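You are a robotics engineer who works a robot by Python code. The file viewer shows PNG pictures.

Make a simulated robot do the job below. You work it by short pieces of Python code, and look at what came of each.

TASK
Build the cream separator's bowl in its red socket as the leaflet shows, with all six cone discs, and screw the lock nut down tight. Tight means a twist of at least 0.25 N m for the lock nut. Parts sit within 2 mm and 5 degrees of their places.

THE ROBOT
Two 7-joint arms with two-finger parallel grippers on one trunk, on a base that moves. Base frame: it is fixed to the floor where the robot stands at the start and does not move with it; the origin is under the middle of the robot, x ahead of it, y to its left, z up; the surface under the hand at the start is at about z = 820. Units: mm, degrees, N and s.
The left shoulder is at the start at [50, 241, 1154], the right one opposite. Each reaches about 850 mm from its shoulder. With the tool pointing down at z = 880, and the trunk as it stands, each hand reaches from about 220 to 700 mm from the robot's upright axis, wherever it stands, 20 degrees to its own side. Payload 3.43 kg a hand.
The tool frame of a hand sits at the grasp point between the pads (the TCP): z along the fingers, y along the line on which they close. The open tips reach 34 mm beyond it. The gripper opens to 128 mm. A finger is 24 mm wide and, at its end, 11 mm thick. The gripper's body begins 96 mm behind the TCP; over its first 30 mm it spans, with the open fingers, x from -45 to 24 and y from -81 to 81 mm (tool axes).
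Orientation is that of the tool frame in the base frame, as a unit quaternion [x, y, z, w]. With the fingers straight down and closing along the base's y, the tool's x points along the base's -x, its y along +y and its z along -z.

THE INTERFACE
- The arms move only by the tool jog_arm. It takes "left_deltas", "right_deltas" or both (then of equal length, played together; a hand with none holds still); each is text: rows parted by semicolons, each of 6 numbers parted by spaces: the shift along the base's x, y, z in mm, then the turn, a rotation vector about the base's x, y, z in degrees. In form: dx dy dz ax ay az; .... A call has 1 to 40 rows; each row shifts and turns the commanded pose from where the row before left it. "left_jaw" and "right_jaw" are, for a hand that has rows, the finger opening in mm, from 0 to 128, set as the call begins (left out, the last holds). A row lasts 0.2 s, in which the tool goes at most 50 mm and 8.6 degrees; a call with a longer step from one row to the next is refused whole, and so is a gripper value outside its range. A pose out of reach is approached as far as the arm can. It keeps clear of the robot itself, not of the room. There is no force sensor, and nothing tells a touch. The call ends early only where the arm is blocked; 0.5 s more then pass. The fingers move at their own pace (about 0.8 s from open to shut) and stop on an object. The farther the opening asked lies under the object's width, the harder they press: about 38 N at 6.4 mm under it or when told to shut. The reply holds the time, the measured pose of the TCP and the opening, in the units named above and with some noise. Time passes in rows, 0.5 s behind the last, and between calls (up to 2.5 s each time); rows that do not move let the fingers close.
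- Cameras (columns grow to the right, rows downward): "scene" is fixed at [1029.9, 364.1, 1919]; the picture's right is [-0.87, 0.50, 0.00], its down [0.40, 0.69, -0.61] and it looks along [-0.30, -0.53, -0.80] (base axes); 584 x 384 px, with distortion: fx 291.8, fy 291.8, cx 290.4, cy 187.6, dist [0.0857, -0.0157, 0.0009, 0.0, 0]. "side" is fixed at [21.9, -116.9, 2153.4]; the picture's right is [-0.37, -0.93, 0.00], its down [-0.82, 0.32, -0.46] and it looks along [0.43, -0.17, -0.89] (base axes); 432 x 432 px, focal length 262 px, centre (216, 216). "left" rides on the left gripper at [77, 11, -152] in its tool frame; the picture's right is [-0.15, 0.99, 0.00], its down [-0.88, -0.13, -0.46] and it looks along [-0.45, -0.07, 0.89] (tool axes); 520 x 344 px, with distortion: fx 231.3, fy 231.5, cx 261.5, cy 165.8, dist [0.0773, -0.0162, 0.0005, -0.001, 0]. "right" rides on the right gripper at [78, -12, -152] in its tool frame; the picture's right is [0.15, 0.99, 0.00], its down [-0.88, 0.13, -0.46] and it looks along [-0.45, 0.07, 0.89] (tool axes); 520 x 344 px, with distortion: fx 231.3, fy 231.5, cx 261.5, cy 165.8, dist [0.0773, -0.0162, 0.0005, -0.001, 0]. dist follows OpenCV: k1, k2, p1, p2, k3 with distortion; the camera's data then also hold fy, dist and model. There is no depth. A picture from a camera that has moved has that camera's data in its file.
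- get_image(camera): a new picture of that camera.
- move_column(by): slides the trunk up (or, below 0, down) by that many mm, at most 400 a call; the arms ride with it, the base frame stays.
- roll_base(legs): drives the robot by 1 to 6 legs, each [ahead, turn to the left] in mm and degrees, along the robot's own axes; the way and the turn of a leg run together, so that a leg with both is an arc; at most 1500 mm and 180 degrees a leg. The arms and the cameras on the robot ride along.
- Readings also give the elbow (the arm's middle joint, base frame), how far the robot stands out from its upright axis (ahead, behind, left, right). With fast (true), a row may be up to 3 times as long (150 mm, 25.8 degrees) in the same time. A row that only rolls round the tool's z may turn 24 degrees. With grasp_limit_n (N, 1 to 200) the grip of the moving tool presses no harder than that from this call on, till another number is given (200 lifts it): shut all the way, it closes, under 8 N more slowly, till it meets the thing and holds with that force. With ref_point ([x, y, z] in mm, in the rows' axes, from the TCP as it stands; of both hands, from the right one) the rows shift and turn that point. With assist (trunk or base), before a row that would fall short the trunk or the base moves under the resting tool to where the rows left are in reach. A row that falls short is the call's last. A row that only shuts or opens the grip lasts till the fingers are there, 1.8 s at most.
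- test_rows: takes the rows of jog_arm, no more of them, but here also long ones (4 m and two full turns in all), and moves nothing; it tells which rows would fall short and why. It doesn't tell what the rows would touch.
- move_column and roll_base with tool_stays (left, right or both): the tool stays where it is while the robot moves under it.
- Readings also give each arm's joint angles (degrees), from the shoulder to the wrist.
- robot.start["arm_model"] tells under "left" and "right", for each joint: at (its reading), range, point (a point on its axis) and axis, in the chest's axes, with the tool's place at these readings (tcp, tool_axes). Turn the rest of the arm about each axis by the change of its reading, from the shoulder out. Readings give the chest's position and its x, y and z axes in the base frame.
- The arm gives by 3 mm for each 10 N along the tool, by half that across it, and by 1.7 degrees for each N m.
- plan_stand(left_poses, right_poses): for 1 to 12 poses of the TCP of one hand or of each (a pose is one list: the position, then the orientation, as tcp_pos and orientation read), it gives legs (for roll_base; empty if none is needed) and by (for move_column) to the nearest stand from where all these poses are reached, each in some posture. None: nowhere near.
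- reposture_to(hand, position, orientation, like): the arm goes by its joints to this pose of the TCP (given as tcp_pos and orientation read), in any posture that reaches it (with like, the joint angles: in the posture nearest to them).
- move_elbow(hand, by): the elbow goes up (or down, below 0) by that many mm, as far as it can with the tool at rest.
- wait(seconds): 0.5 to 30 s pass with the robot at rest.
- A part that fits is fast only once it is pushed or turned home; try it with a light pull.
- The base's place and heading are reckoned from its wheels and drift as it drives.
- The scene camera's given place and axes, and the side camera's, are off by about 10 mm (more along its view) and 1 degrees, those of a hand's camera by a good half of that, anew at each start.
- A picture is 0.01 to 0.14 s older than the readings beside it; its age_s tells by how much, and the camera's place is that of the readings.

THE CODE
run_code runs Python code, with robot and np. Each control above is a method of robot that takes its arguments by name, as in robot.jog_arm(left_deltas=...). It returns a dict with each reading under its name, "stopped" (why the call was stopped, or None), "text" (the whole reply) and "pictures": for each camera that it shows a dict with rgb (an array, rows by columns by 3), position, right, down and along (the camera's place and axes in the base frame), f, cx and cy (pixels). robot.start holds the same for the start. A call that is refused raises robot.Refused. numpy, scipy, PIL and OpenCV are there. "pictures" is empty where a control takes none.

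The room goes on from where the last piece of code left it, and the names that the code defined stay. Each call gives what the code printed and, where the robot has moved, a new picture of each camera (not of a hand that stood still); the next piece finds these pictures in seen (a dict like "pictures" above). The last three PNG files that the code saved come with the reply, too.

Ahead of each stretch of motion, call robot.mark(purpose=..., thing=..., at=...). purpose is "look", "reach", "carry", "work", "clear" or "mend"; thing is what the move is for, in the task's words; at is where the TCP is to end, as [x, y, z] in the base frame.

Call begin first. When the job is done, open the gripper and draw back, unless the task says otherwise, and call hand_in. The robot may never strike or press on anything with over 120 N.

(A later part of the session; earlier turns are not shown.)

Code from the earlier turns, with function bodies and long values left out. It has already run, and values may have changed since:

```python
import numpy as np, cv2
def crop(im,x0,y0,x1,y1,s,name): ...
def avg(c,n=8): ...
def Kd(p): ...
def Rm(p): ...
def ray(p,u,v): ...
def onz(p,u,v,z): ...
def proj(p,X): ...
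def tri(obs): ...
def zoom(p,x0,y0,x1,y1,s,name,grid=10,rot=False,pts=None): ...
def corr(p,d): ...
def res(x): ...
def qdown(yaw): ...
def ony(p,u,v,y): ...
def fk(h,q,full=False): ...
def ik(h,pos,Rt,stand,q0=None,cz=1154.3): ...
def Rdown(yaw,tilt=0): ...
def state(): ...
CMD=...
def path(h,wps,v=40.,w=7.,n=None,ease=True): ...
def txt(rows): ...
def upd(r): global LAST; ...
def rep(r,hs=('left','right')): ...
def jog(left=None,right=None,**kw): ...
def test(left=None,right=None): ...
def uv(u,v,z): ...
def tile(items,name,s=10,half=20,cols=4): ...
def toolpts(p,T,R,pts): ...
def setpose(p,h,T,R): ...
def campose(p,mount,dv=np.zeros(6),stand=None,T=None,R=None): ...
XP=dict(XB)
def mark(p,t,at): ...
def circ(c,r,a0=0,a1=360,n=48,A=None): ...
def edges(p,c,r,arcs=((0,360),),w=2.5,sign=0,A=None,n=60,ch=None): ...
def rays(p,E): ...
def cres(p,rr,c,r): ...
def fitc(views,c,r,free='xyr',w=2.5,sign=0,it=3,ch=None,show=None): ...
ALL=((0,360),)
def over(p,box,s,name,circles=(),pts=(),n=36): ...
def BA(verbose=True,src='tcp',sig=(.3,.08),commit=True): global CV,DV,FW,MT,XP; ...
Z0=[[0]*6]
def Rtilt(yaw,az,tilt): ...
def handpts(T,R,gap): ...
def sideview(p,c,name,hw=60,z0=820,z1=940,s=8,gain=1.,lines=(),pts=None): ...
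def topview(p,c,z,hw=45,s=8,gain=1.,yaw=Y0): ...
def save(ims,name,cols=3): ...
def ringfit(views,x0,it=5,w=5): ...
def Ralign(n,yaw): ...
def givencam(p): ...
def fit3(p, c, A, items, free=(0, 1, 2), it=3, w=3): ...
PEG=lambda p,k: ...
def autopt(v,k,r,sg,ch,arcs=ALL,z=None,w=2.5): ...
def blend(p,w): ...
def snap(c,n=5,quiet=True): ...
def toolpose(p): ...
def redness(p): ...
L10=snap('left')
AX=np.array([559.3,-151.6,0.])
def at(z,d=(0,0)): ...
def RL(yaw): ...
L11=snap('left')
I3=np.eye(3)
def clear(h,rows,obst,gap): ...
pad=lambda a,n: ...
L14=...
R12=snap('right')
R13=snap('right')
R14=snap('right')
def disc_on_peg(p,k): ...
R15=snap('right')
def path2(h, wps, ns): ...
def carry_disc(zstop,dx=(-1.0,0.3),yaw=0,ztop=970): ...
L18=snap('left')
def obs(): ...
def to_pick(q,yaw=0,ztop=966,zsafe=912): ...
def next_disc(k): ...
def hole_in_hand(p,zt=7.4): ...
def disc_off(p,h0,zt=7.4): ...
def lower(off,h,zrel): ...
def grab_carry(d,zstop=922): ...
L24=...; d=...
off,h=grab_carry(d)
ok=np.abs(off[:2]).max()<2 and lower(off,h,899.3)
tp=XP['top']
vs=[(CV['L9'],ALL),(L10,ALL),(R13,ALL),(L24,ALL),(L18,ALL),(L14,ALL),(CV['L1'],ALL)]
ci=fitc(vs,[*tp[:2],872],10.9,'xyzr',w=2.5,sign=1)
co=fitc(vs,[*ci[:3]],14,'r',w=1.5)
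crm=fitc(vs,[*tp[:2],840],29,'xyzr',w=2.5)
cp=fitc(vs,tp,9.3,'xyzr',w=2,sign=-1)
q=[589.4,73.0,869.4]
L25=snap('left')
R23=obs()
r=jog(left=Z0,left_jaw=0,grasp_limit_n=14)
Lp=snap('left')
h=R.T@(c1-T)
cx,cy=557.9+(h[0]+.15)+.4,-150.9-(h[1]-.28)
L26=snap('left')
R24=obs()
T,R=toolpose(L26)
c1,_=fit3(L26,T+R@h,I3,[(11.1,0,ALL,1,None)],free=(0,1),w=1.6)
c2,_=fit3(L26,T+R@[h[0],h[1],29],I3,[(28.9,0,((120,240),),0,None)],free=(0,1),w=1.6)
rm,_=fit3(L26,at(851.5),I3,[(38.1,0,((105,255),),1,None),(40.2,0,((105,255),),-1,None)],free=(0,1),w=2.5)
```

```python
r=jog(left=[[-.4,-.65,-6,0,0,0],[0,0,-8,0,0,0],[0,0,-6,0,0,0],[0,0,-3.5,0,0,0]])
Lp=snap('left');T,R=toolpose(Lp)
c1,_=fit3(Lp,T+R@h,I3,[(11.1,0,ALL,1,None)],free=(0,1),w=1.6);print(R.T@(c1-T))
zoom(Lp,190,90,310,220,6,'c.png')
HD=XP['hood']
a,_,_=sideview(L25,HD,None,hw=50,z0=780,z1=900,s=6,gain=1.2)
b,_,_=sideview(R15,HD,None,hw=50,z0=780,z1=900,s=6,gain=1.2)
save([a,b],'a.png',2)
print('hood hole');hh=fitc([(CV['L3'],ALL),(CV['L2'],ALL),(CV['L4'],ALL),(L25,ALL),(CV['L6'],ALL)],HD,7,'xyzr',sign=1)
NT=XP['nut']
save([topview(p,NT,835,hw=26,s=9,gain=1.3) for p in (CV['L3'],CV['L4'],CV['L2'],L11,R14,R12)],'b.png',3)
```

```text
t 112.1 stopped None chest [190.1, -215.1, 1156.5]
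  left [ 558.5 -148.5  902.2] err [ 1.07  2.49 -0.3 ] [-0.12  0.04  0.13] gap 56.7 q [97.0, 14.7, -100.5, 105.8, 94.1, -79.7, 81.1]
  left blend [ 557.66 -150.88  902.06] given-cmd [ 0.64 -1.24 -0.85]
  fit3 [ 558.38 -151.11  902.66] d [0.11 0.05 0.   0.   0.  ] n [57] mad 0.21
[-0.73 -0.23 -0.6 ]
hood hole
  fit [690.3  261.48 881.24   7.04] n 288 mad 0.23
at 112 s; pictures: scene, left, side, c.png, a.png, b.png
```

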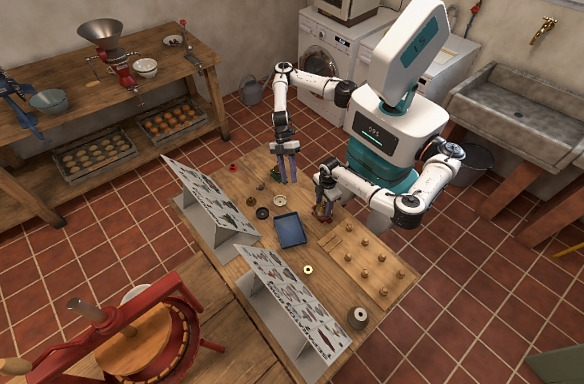

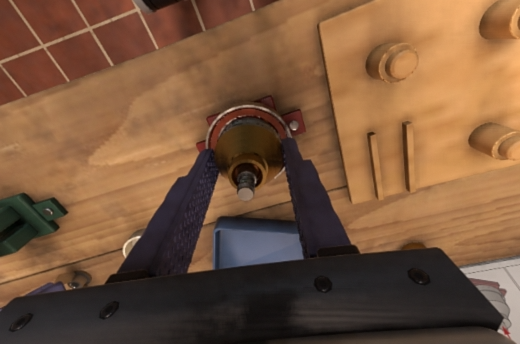

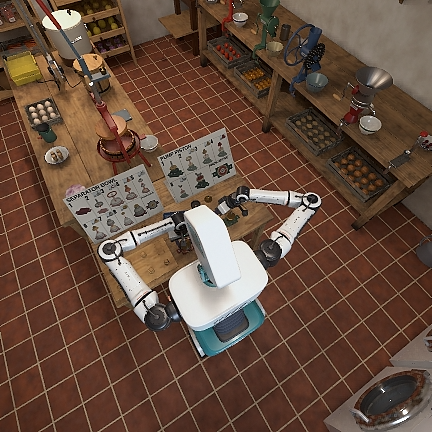

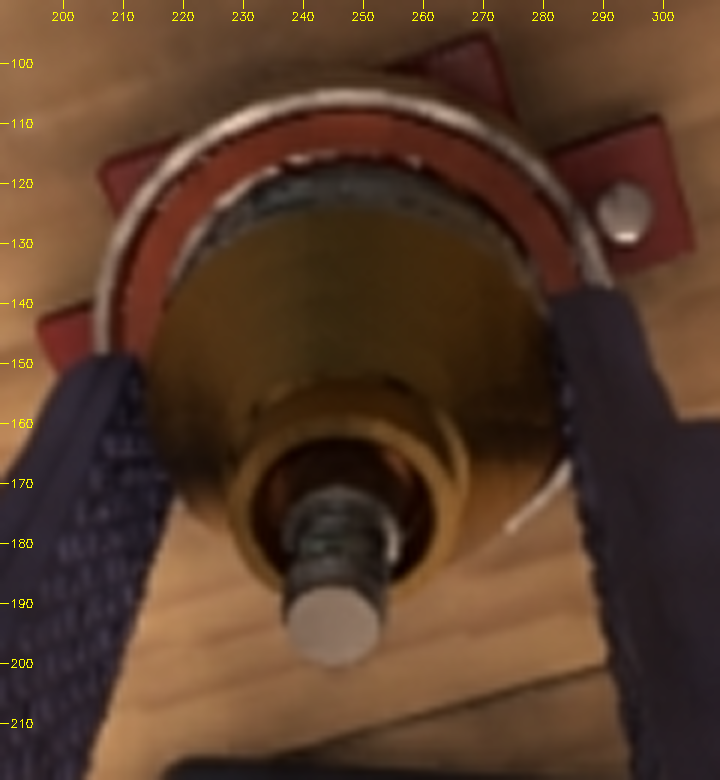

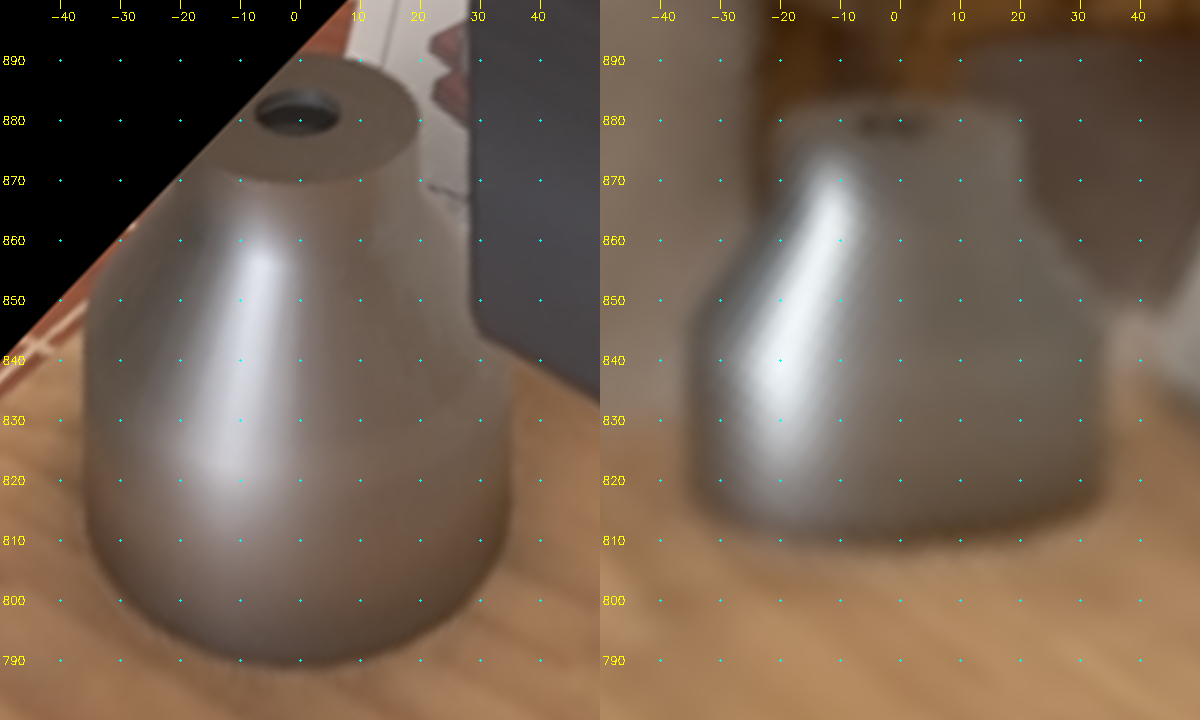

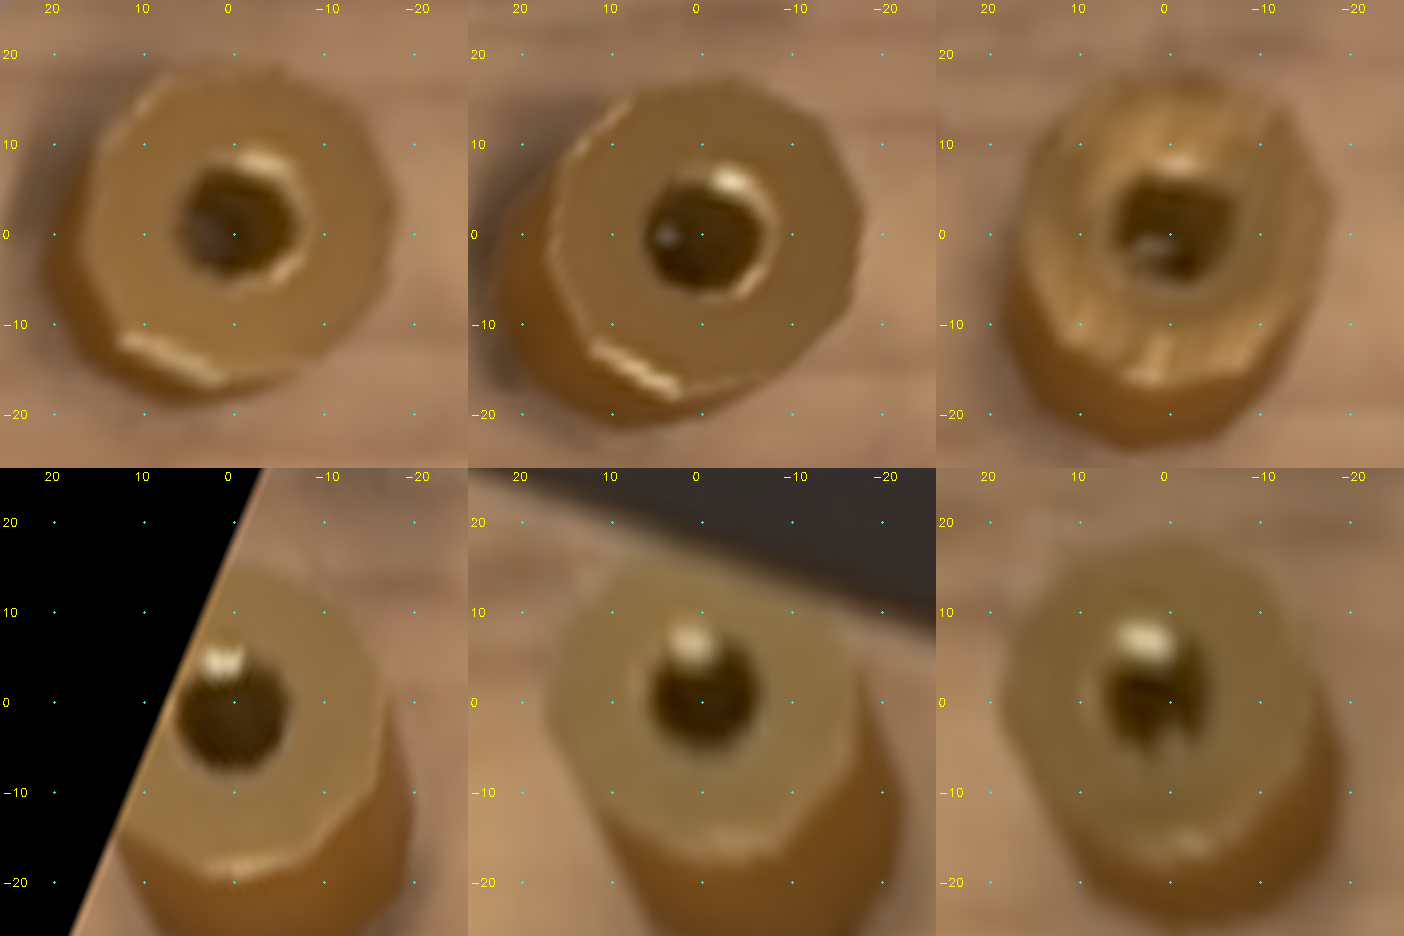

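```python
mark('clear','top disc',at(966))
jog(left=Z0,left_jaw=70)
q=[690.5,262.3,865]
mark('reach','hood',q)
rows=to_pick(q,zsafe=932)
rows=np.vstack([rows[:-3],[[0,0,-k,0,0,0] for k in(14,24,20,9)]])
print(CMD['left'][0]+rows[:,:3].sum(0))
jog(left=rows,left_jaw=86)
L27=snap('left');R25=obs();T,R=toolpose(L27)
c1,_=fit3(L27,[690.3,261.5,881.2],I3,[(7.1,0,ALL,1,None)],free=(0,1),w=3.5)
c2,_=fit3(L27,[*c1[:2],881.2],I3,[(20.5,0,ALL,0,None)],free=(0,1),w=2)
c3,_=fit3(L27,[*c1[:2],820.3],I3,[(35.5,0,((110,250),),0,None)],free=(0,1),w=2)
print(c1-T,c2-T,c3-T)
sideview(R25,AX,'a.png',hw=55,z0=810,z1=935,s=8,gain=1.3)
over(L27,(180,100,320,230),7,'b.png',[[*c1,7.1],[*c2,20.5],[*c3,35.5]])
```

```text
t 112.9 stopped None chest [190.1, -215.1, 1156.5]
  left [ 558.4 -148.6  902.2] err [ 0.97  2.39 -0.3 ] [-0.12  0.04  0.13] gap 70.4 q [97.1, 14.7, -100.6, 105.9, 94.0, -79.7, 81.1]
[690.5 262.3 865. ]
t 117.1 stopped None chest [189.5, -215.3, 1154.9]
  left [692.2 262.5 864.6] err [ 1.7  0.2 -0.4] [-0.12  0.04  0.13] gap 86.6 q [90.0, 46.0, -100.9, 61.8, 95.2, -80.2, 6.3]
  left blend [690.97 261.78 864.94] given-cmd [ 1.   -1.5   0.75]
  right blend [ 626.45 -330.57  949.5 ] given-cmd [-1.07 -1.45  0.25]
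  fit3 [689.85 262.37 881.2 ] d [-0.45  0.87  0.    0.    0.  ] n [60] mad 0.08
  fit3 [689.84 262.4  881.2 ] d [-0.01  0.04  0.    0.    0.  ] n [60] mad 0.08
  fit3 [690.04 262.18 820.3 ] d [ 0.19 -0.19  0.    0.    0.  ] n [21] mad 0.07
[-1.13  0.59 16.26] [-1.14  0.62 16.26] [ -0.94   0.4  -44.64]
at 117 s; pictures: scene, left, side, a.png, b.png
```

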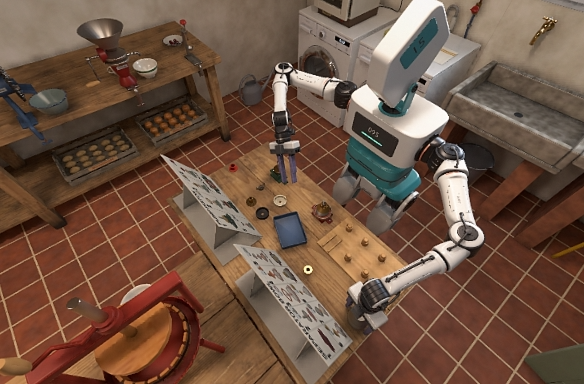

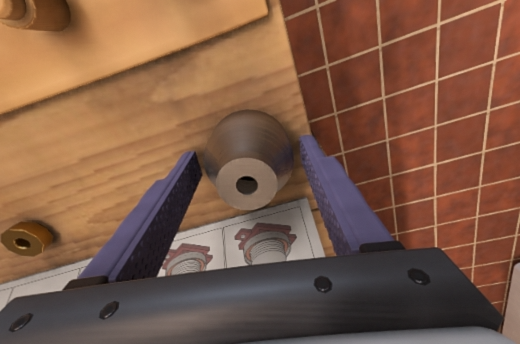

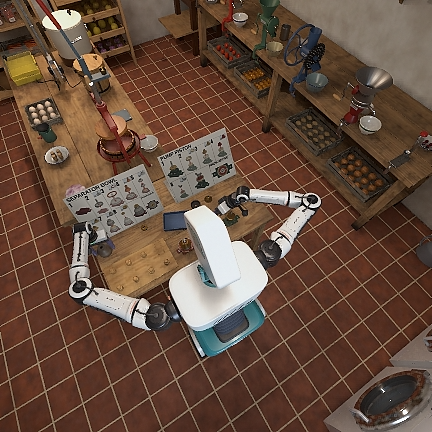

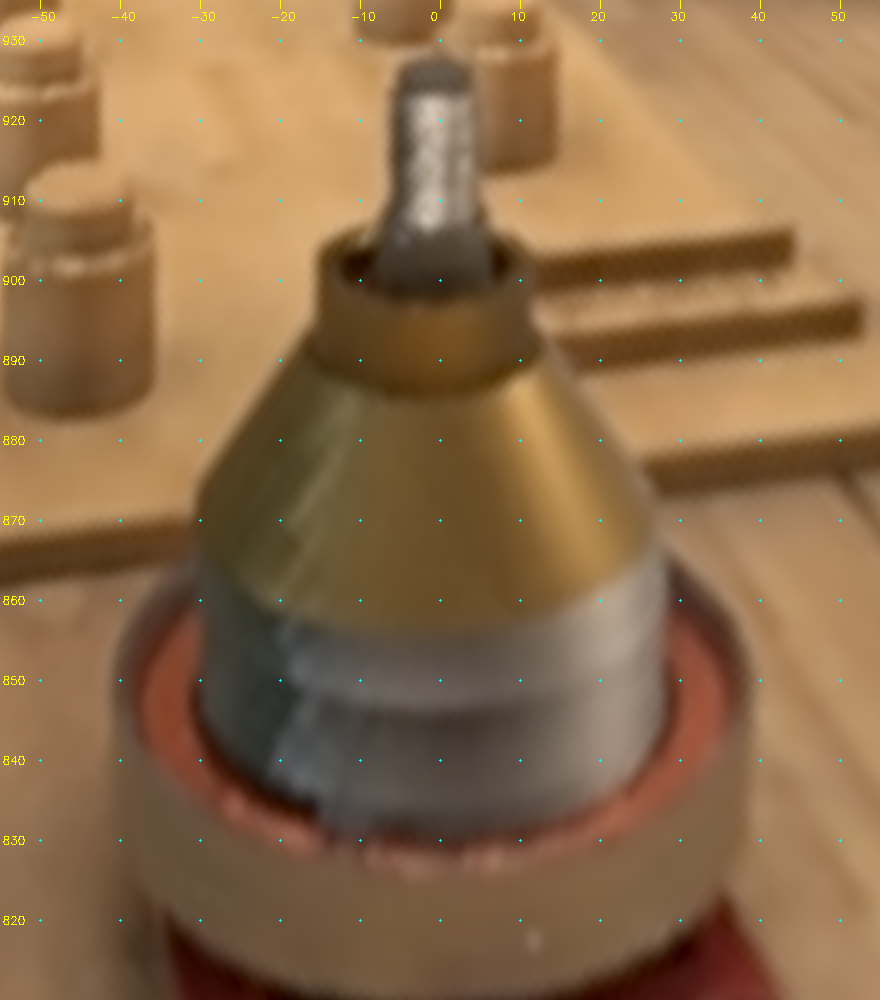

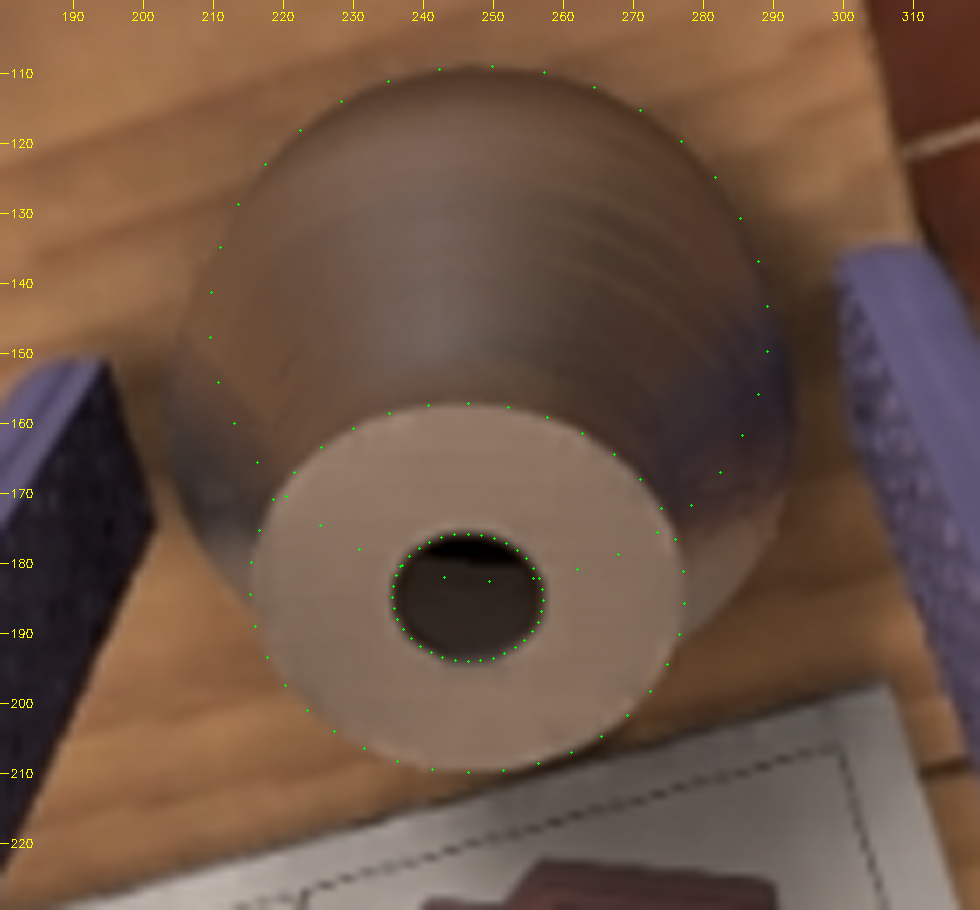

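```python
r=jog(left=Z0,left_jaw=0,grasp_limit_n=22)
assert 68<r['left_finger_gap']<73
Lp=snap('left');T,R=toolpose(Lp)
def hood_in_hand(p,h0=(1.1,0,-16.3)):
    T,R=toolpose(p)
    c1,_=fit3(p,T+R@h0,I3,[(20.5,0,ALL,0,None)],free=(0,1),w=2)
    c3,_=fit3(p,T+R@[h0[0],h0[1],44.6],I3,[(35.5,0,((115,245),),0,None)],free=(0,1),w=1.6)
    print(' top in hand',R.T@(c1-T),'skirt',R.T@(c3-T));return c1,c3,R.T@(c1-T)
c1,c3,h=hood_in_hand(Lp)
cx,cy=557.9+h[0]+.4,-150.9-(h[1]-.28)
mark('carry','hood',[cx,cy,892])
jog(left=carry_disc(926,dx=(cx-AX[0],cy-AX[1]),ztop=986))
L28=snap('left');R26=obs()
c1,c3,h=hood_in_hand(L28,h)
rm,_=fit3(L28,at(851.5),I3,[(38.1,0,((125,235),),1,None),(40.2,0,((115,245),),-1,None)],free=(0,1),w=2.5)
print(c1-rm,c3-rm)
sideview(R26,AX,'a.png',hw=55,z0=820,z1=955,s=8,gain=1.3)
over(L28,(185,85,315,220),7,'b.png',[[*c1,20.5],[*rm,38.1],[*c3,35.5]])
```

```text
t 118.3 stopped None chest [189.4, -215.3, 1154.8]
  left [692.3 262.5 864.7] err [ 1.8  0.2 -0.3] [-0.12  0.04  0.13] gap 70.6 q [90.0, 46.1, -100.9, 61.9, 95.2, -80.1, 6.3]
  left blend [690.99 261.79 864.98] given-cmd [ 0.96 -1.43  0.83]
  fit3 [689.82 261.9  881.28] d [-0.03  0.09  0.    0.    0.  ] n [60] mad 0.08
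  fit3 [690.03 261.63 820.38] d [ 0.03 -0.13  0.    0.    0.  ] n [21] mad 0.06
 top in hand [  1.13   0.09 -16.3 ] skirt [ 1.07 -0.13 44.6 ]
t 122.5 stopped None chest [192.3, -215.3, 1155.0]
  left [ 560.6 -151.2  924.1] err [ 1.17 -0.49 -1.9 ] [-0.12  0.04  0.01] gap 70.6 q [100.1, 14.7, -99.6, 105.5, 97.4, -80.7, 80.4]
  left blend [ 559.52 -151.32  925.14] given-cmd [-0.   -1.16 -0.94]
  right blend [ 626.43 -330.6   949.45] given-cmd [-1.08 -1.55  0.15]
  fit3 [ 558.37 -151.18  941.44] d [0.02 0.05 0.   0.   0.  ] n [59] mad 0.08
  fit3 [ 558.49 -151.36  880.54] d [-0.02 -0.12  0.    0.    0.  ] n [18] mad 0.18
 top in hand [  1.11   0.14 -16.3 ] skirt [ 1.15 -0.03 44.6 ]
  fit3 [ 559.14 -151.32  851.5 ] d [-0.16  0.28  0.    0.    0.  ] n [18, 21] mad 0.09
[-0.77  0.14 89.94] [-0.66 -0.04 29.04]
at 123 s; pictures: scene, left, side, a.png, b.png
```

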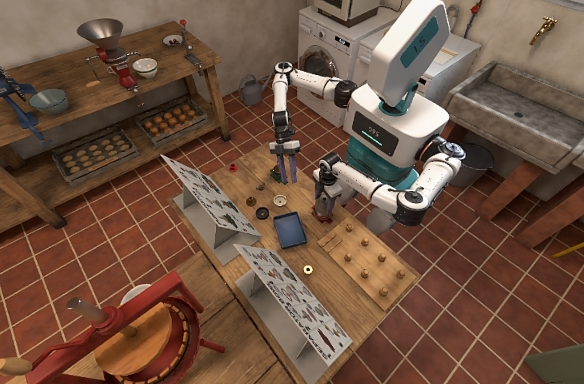

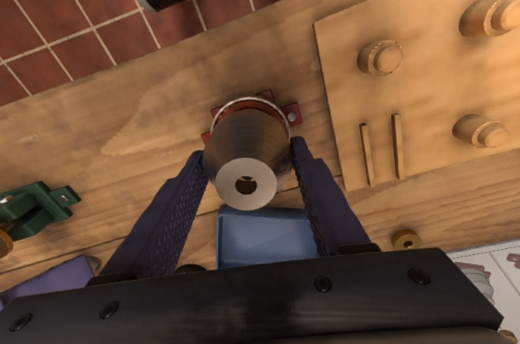

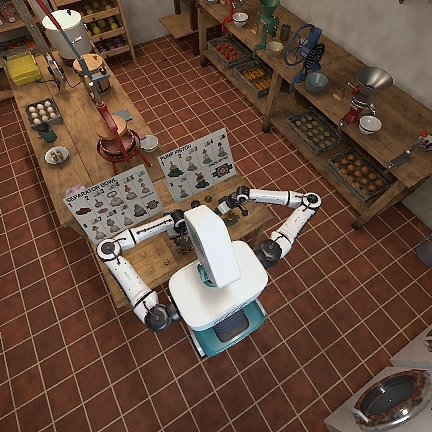

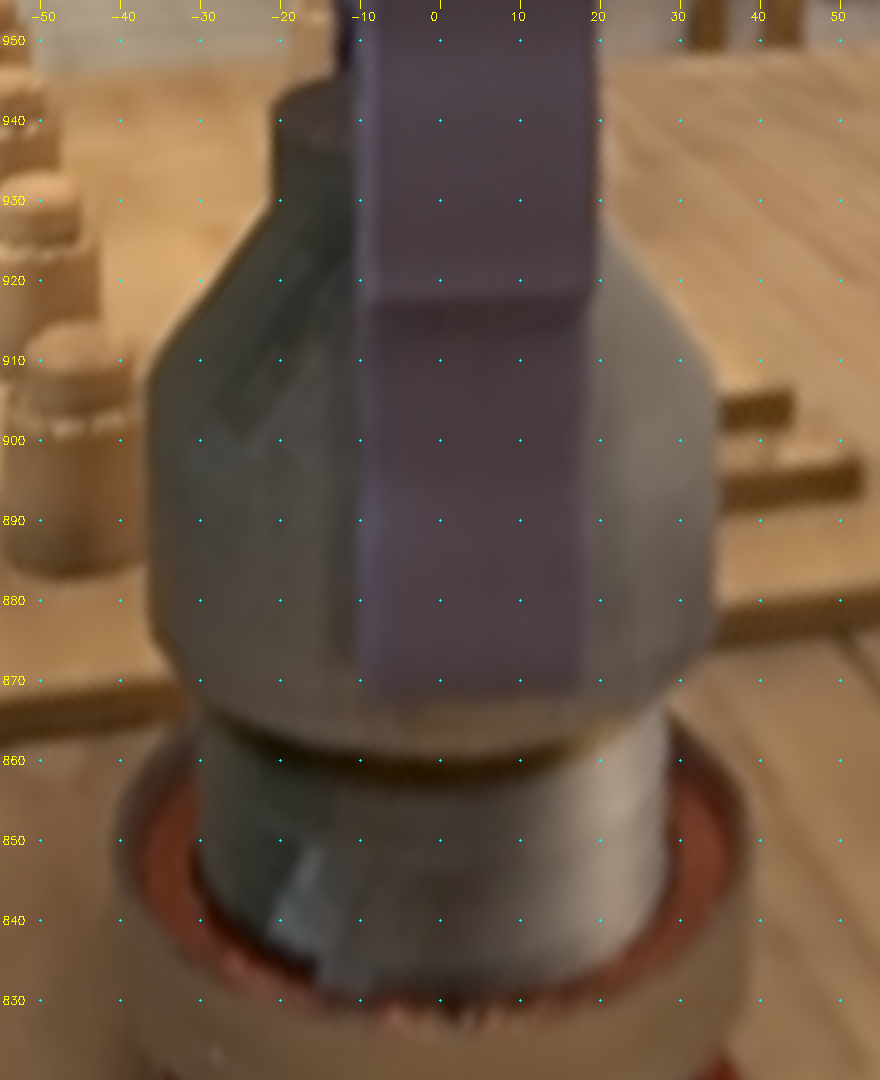

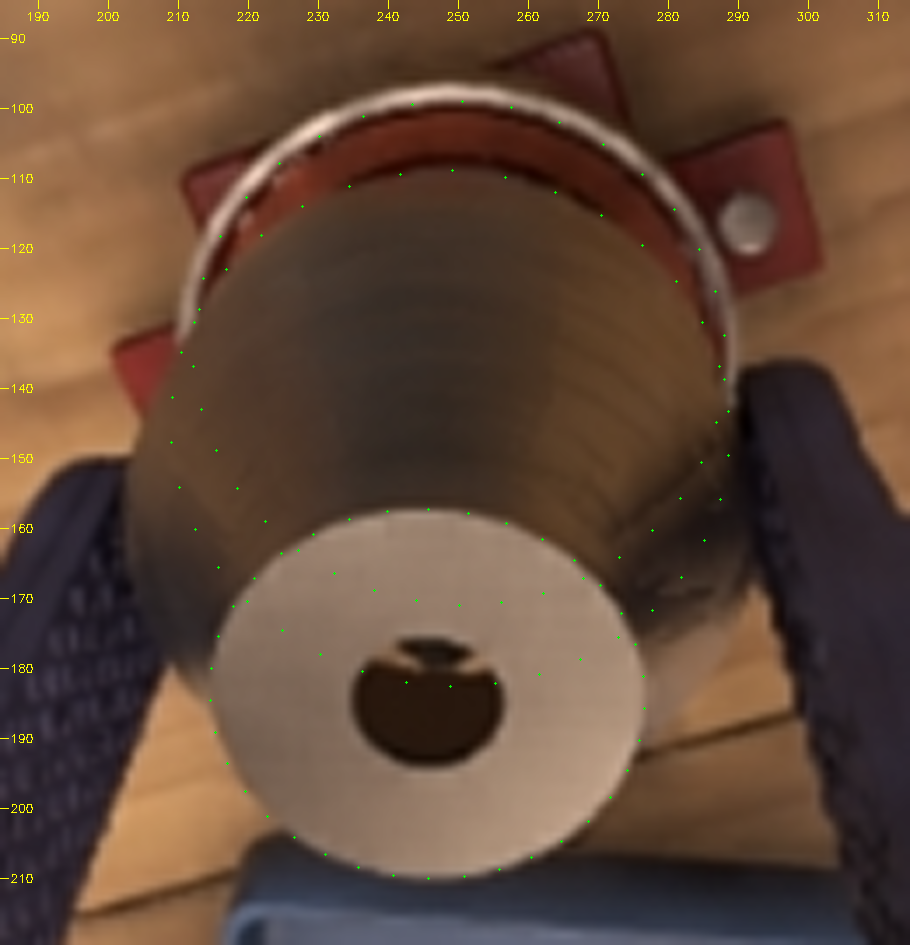

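```python
r=jog(left=[[.25,-.05,-5,0,0,0],[0,0,-6,0,0,0],[0,0,-6,0,0,0],[0,0,-6,0,0,0]])
L29=snap('left');R27=obs()
c1,c3,h=hood_in_hand(L29,h)
rm,_=fit3(L29,at(851.5),I3,[(40.2,0,((125,235),),-1,None)],free=(0,1),w=2.5)
print(c1-rm)
sp=fitc([(L29,ALL)],[*c1[:2],925.3],5,'xyr',w=2);print(c1-sp[:3])
sideview(R27,AX,'a.png',hw=55,z0=810,z1=935,s=8,gain=1.3)
over(L29,(195,95,305,220),8,'b.png',[[*c1,7.1],sp])
```

```text
t 123.7 stopped None chest [192.4, -215.3, 1155.0]
  left [ 561.1 -150.9  903.1] err [ 1.42 -0.14  0.1 ] [-0.12  0.04  0.13] gap 70.6 q [97.8, 14.3, -101.4, 105.3, 94.7, -78.9, 80.7]
  left blend [ 560.01 -151.24  902.68] given-cmd [ 0.68 -0.95 -0.78]
  right blend [ 626.47 -330.55  949.48] given-cmd [-0.99 -1.44  0.16]
  fit3 [ 558.86 -151.11  918.98] d [-0.   -0.02  0.    0.    0.  ] n [59] mad 0.12
  fit3 [ 559.03 -151.32  858.08] d [ 0.04 -0.21  0.    0.    0.  ] n [19] mad 0.09
 top in hand [  1.11   0.12 -16.3 ] skirt [ 1.07 -0.07 44.6 ]
  fit3 [ 559.12 -151.29  851.5 ] d [-0.18  0.31  0.    0.    0.  ] n [18] mad 0.07
[-0.26  0.18 67.48]
  fit [ 559.32 -151.04  925.3     5.07] n 51 mad 0.08
[-0.45 -0.07 -6.32]
at 124 s; pictures: scene, left, side, a.png, b.png
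```

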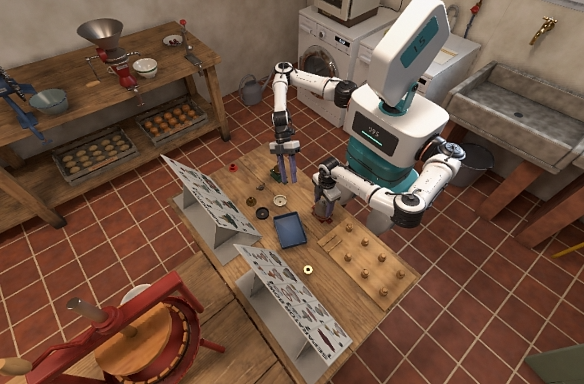

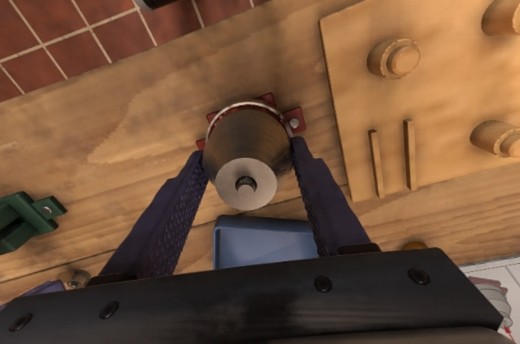

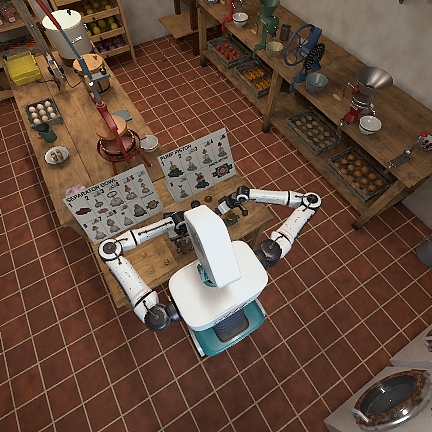

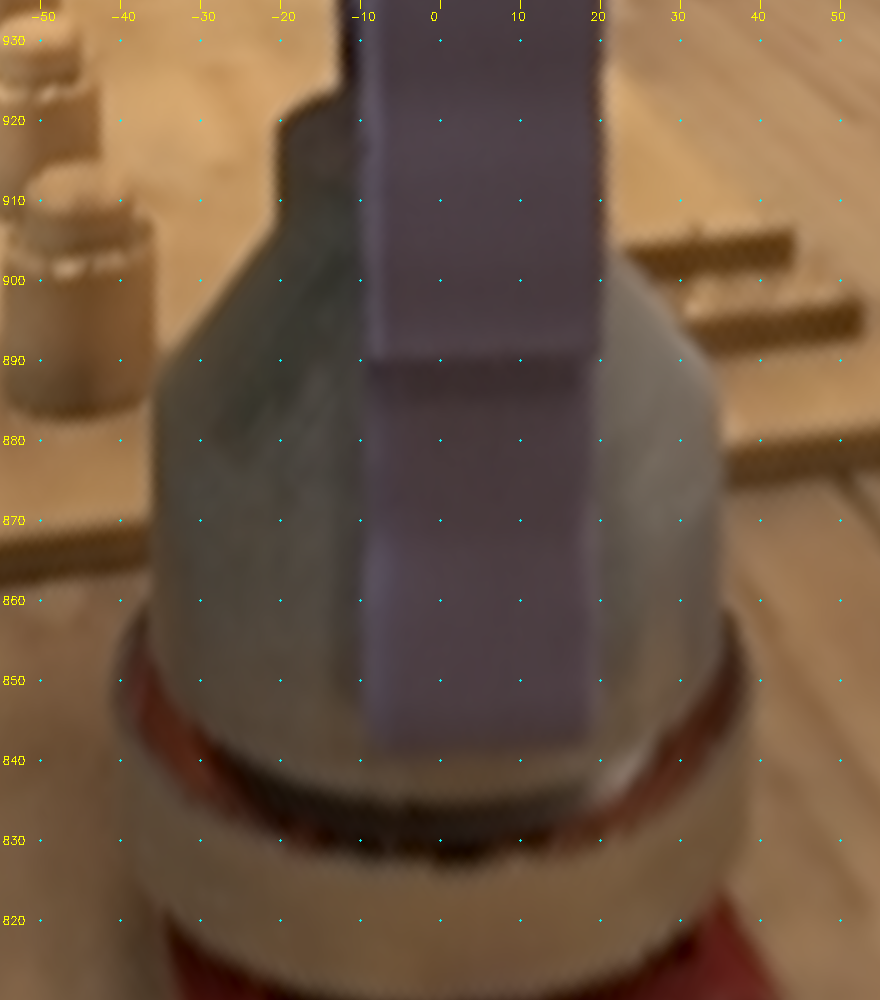

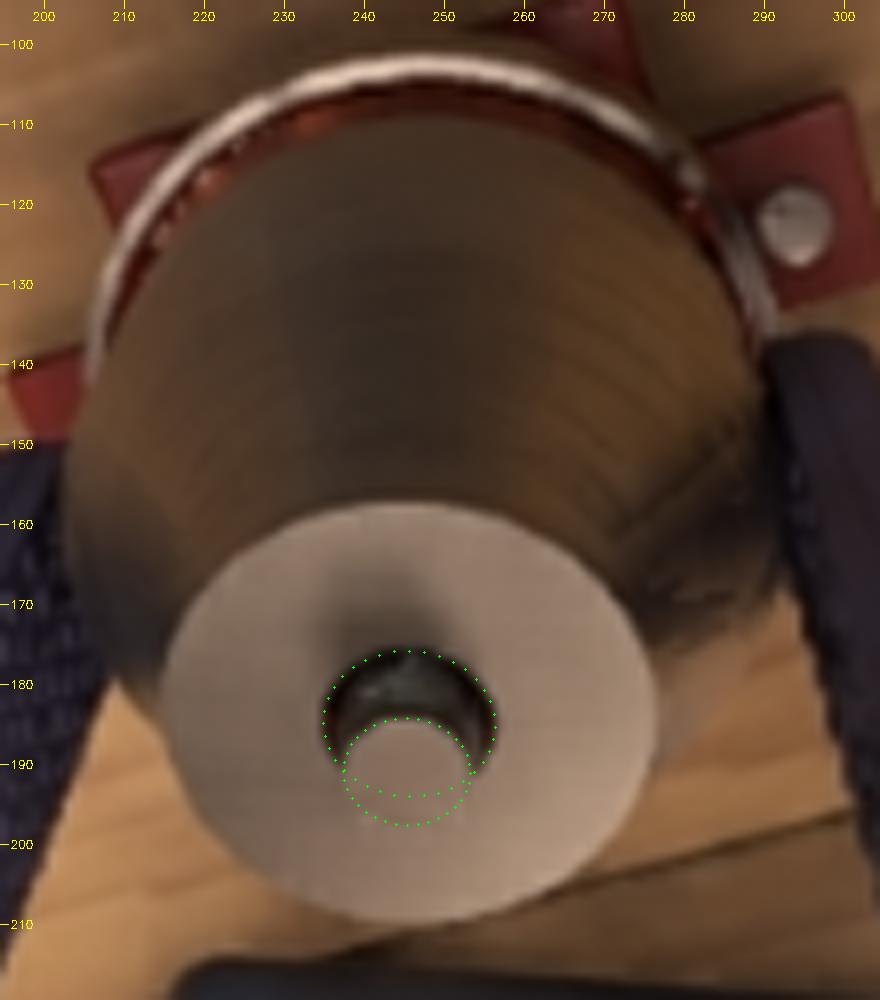

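```python
r=jog(left=[[0,-.05,-4,0,0,0],[0,0,-4,0,0,0],[0,0,-2.5,0,0,0],[0,0,-1.5,0,0,0]])
L30=snap('left');R28=obs()
c1,c3,h2=hood_in_hand(L30,h)
sp=fitc([(L30,ALL)],[c1[0]+.4,c1[1],925.3],5,'yzr',w=2.5);print(c1-sp[:3])
a,_,_=sideview(R27,AX,None,hw=45,z0=810,z1=935,s=7,gain=1.3)
b,_,_=sideview(R28,AX,None,hw=45,z0=810,z1=935,s=7,gain=1.3)
save([a,b],'a.png',2)
over(L30,(195,95,305,225),8,'b.png',[[*c1,7.1],sp])
```

```text
t 124.6 stopped None chest [191.9, -215.3, 1155.2]
  left [ 559.6 -151.2  892.9] err [-0.08 -0.39  1.9 ] [-0.12  0.04  0.13] gap 70.6 q [96.8, 14.2, -102.1, 105.2, 93.5, -78.2, 80.9]
  left blend [ 559.45 -151.34  891.88] given-cmd [-0.05 -0.9   2.24]
  right blend [ 626.29 -330.57  949.64] given-cmd [-1.34 -1.44  0.52]
  fit3 [ 558.26 -151.2   908.18] d [-0.04  0.01  0.    0.    0.  ] n [59] mad 0.13
  fit3 [ 556.72 -151.5   847.28] d [-1.72 -0.27  0.    0.    0.  ] n [18] mad 0.25
 top in hand [  1.15   0.13 -16.3 ] skirt [ 2.83 -0.15 44.6 ]
  fit [ 558.66 -150.64  926.3     5.76] n 51 mad 0.18
[ -0.4   -0.56 -18.12]
at 125 s; pictures: scene, left, side, a.png, b.png
```

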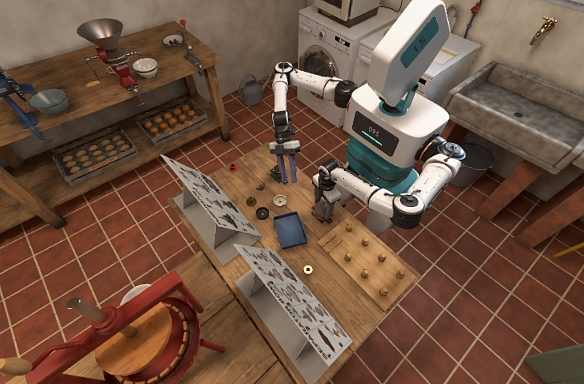

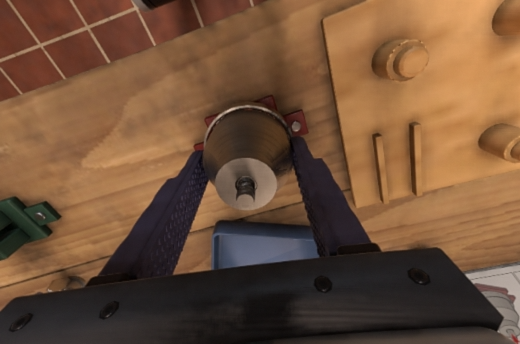

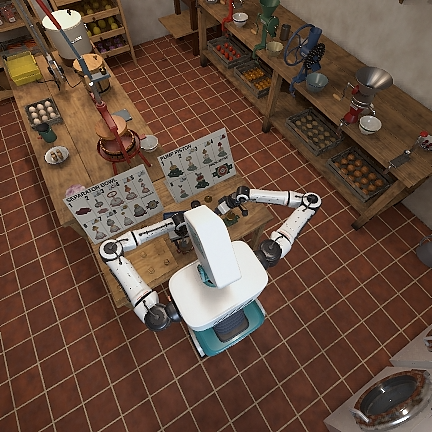

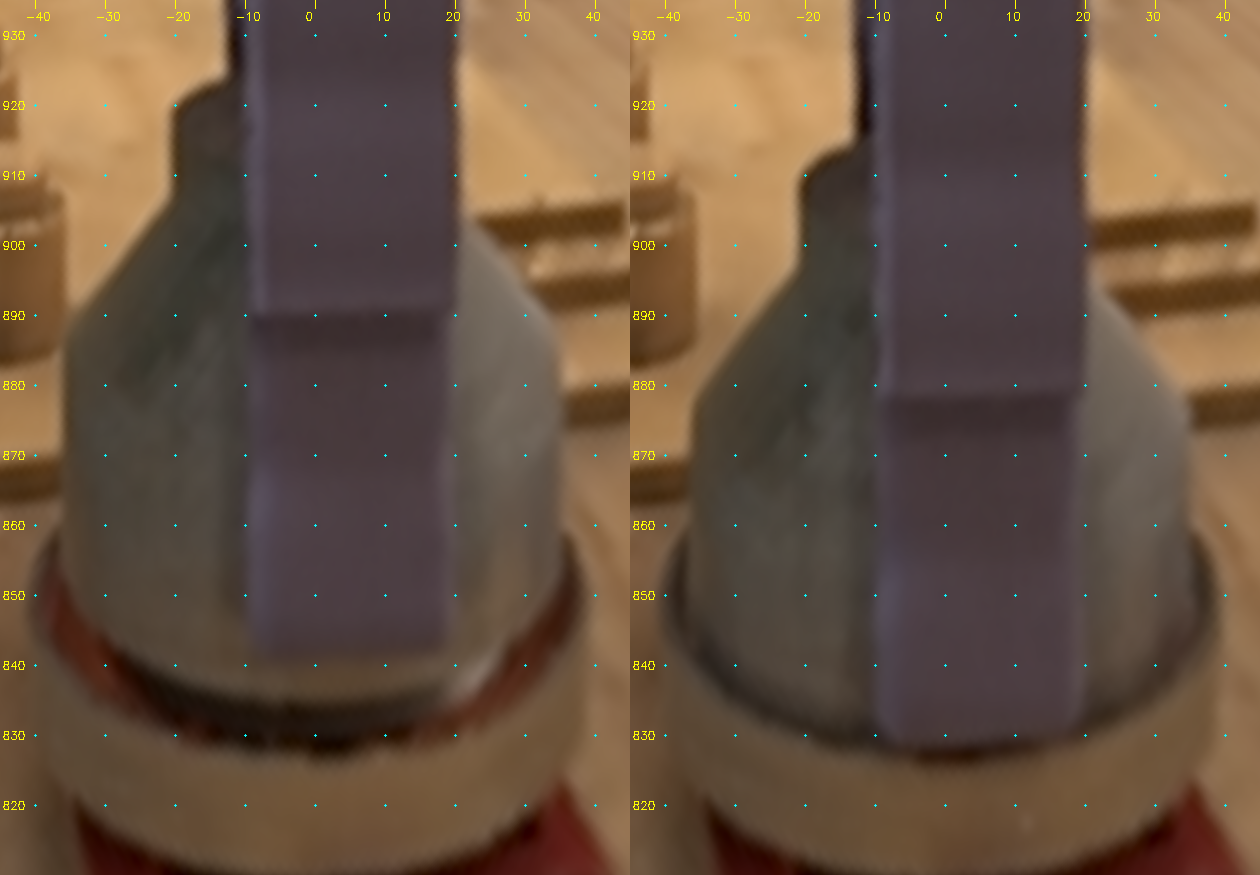

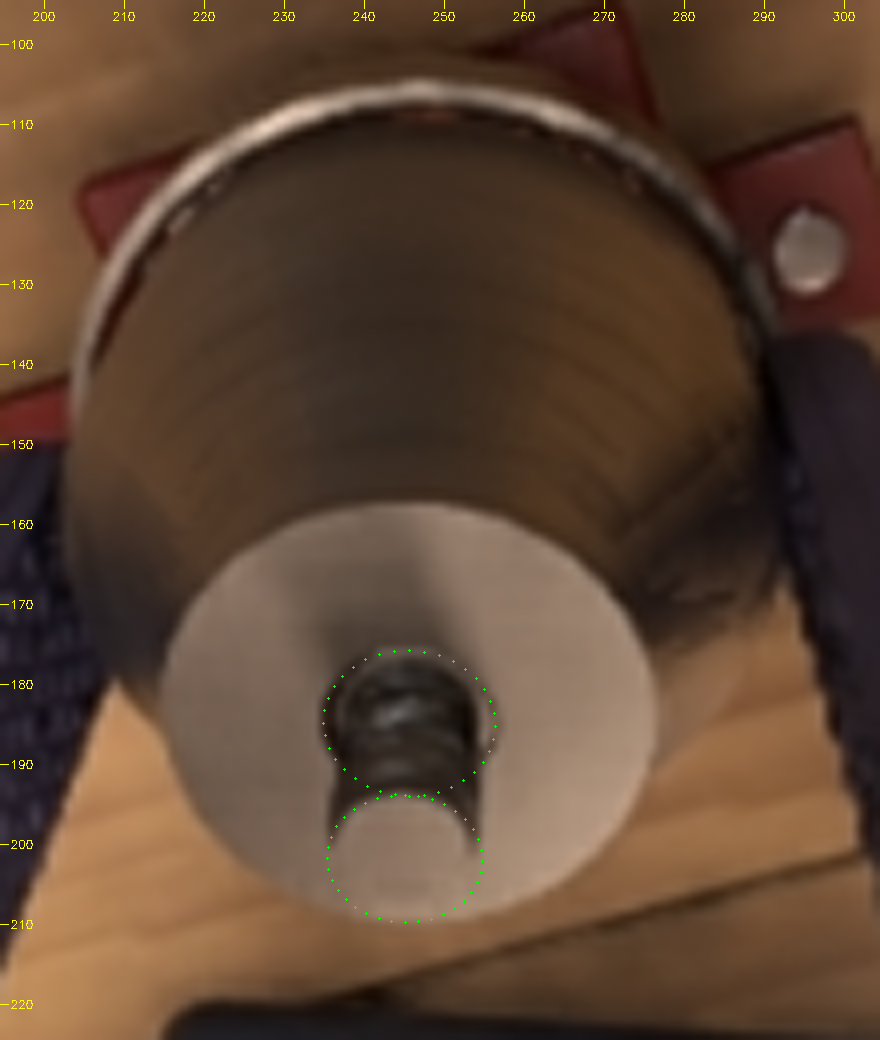

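```python
mark('clear','hood',at(966))
jog(left=Z0,left_jaw=82)
q=np.array([749.3,33.8,880])
mark('reach','lock nut',[749.3,33.8,857])
p0=CMD['left'][0].copy()
a=path2('left',[([p0[0],p0[1],966],None)],[[20,34,21]])
CMD['left'][0]=np.array([p0[0],p0[1],966])
b=path('left',[([610,-102,966],RL(9)),([738,23,915],RL(34)),(q,RL(36))],v=40)
CMD['left'][0]=p0
jog(left=a)
jog(left=b,left_jaw=50)
L31=snap('left');R29=obs();T,R=toolpose(L31)
c1,_=fit3(L31,[749.3,33.2,835],I3,[(17.1,0,((-40,110),),0,None),(6.2,0,ALL,1,None)],free=(0,1),w=3)
print(c1-T,R.T@(c1-T))
sideview(R29,AX,'a.png',hw=55,z0=810,z1=935,s=8,gain=1.3)
save([topview(L31,c1,835,hw=26,s=14,gain=1.3,yaw=36)],'b.png',1)
```

```text
t 125.4 stopped None chest [192.2, -215.4, 1155.0]
  left [ 560.2 -150.2  891.2] err [0.52 0.61 0.2 ] [-0.12  0.04  0.13] gap 81.9 q [96.6, 14.2, -102.3, 105.2, 93.3, -78.1, 80.9]
t 126.4 stopped None chest [191.2, -215.5, 1155.3]
  left [ 560.1 -151.3  965.6] err [ 0.42 -0.49 -0.4 ] [-0.12 -0.08  0.13] gap 81.9 q [103.8, 15.1, -95.8, 104.9, 102.1, -84.5, 79.5]
t 129.2 stopped None chest [189.8, -215.6, 1152.7]
  left [749.7  35.4 878.6] err [ 0.4  1.6 -1.4] [ 0.02 -0.06 -0.1 ] gap 50.1 q [92.1, 20.2, -102.4, 60.3, 97.3, -80.6, 66.2]
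  left blend [749.43  34.17 879.35] given-cmd [ 0.91  0.67 -0.59]
  right blend [ 626.4  -330.6   949.48] given-cmd [-1.19 -1.54  0.16]
  fit3 [749.55  33.83 835.  ] d [0.25 0.63 0.   0.   0.  ] n [25, 55] mad 0.3
[  0.12  -0.33 -44.35] [ 0.25 -0.26 44.35]
at 129 s; pictures: scene, left, side, a.png, b.png
```

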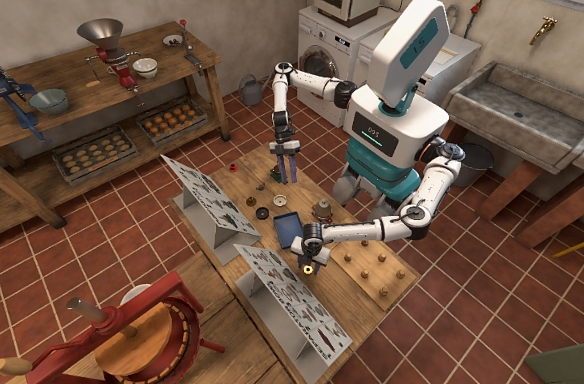

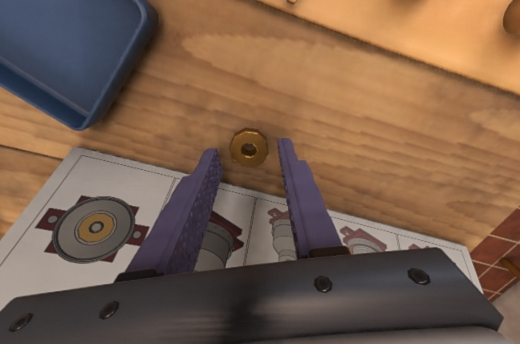

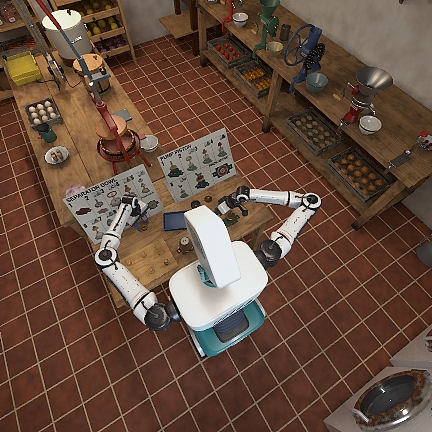

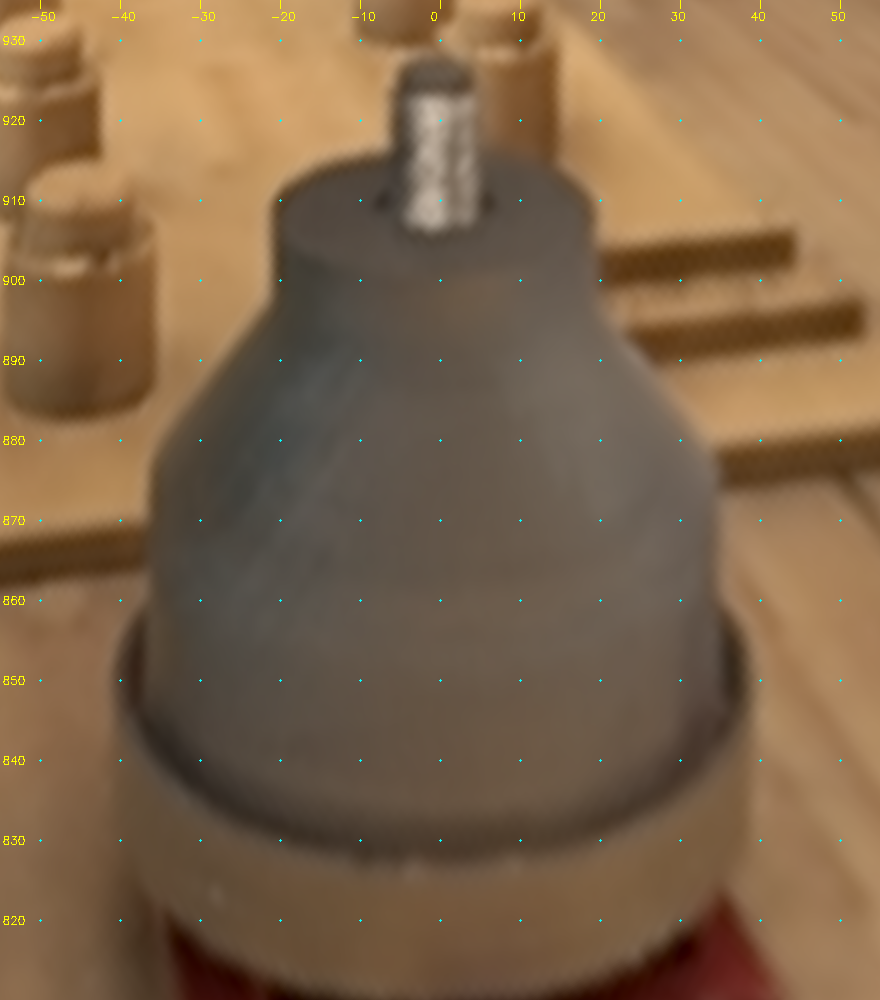

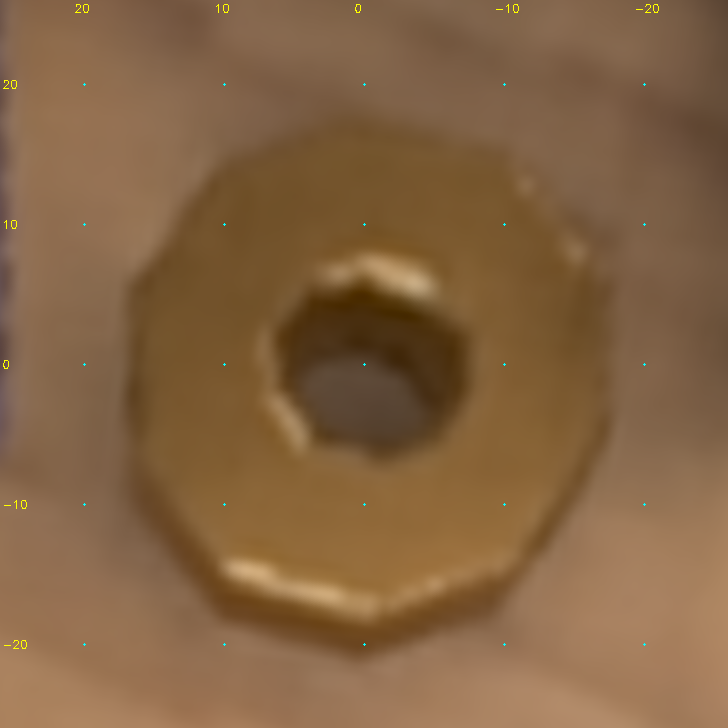

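```python
d=R@np.array([.3,-.5,0])
r=jog(left=[[d[0],d[1],-10,0,0,1],[0,0,-9,0,0,0],[0,0,-3.5,0,0,0]],left_jaw=44)
r=jog(left=Z0,left_jaw=0,grasp_limit_n=25)
L32=snap('left');T,R=toolpose(L32)
c1,_=fit3(L32,[*c1[:2],835],I3,[(6.2,0,ALL,1,None)],free=(0,1),w=3)
print(c1-T,R.T@(c1-T))
save([topview(L32,[*T[:2],0],835,hw=26,s=14,gain=1.3,yaw=37)],'b.png',1)
```

```text
t 130.2 stopped None chest [189.8, -215.6, 1152.5]
  left [750.5  33.6 856.9] err [ 1.15  0.38 -0.6 ] [-0.02  0.05 -0.27] gap 43.9 q [90.7, 19.3, -104.5, 59.2, 97.7, -77.9, 67.0]
t 131.2 stopped None chest [189.8, -215.6, 1152.5]
  left [750.6  33.6 856.8] err [ 1.25  0.38 -0.7 ] [-0.02  0.05 -0.27] gap 34.8 q [90.7, 19.3, -104.5, 59.2, 97.6, -77.9, 67.0]
  left blend [750.02  32.91 857.3 ] given-cmd [ 2.22 -0.82  0.48]
  fit3 [750.16  33.51 835.  ] d [ 0.61 -0.33  0.    0.    0.  ] n [53] mad 0.18
[  0.14   0.6  -22.3 ] [-0.4   0.43 22.3 ]
at 131 s; pictures: scene, left, side, b.png
```

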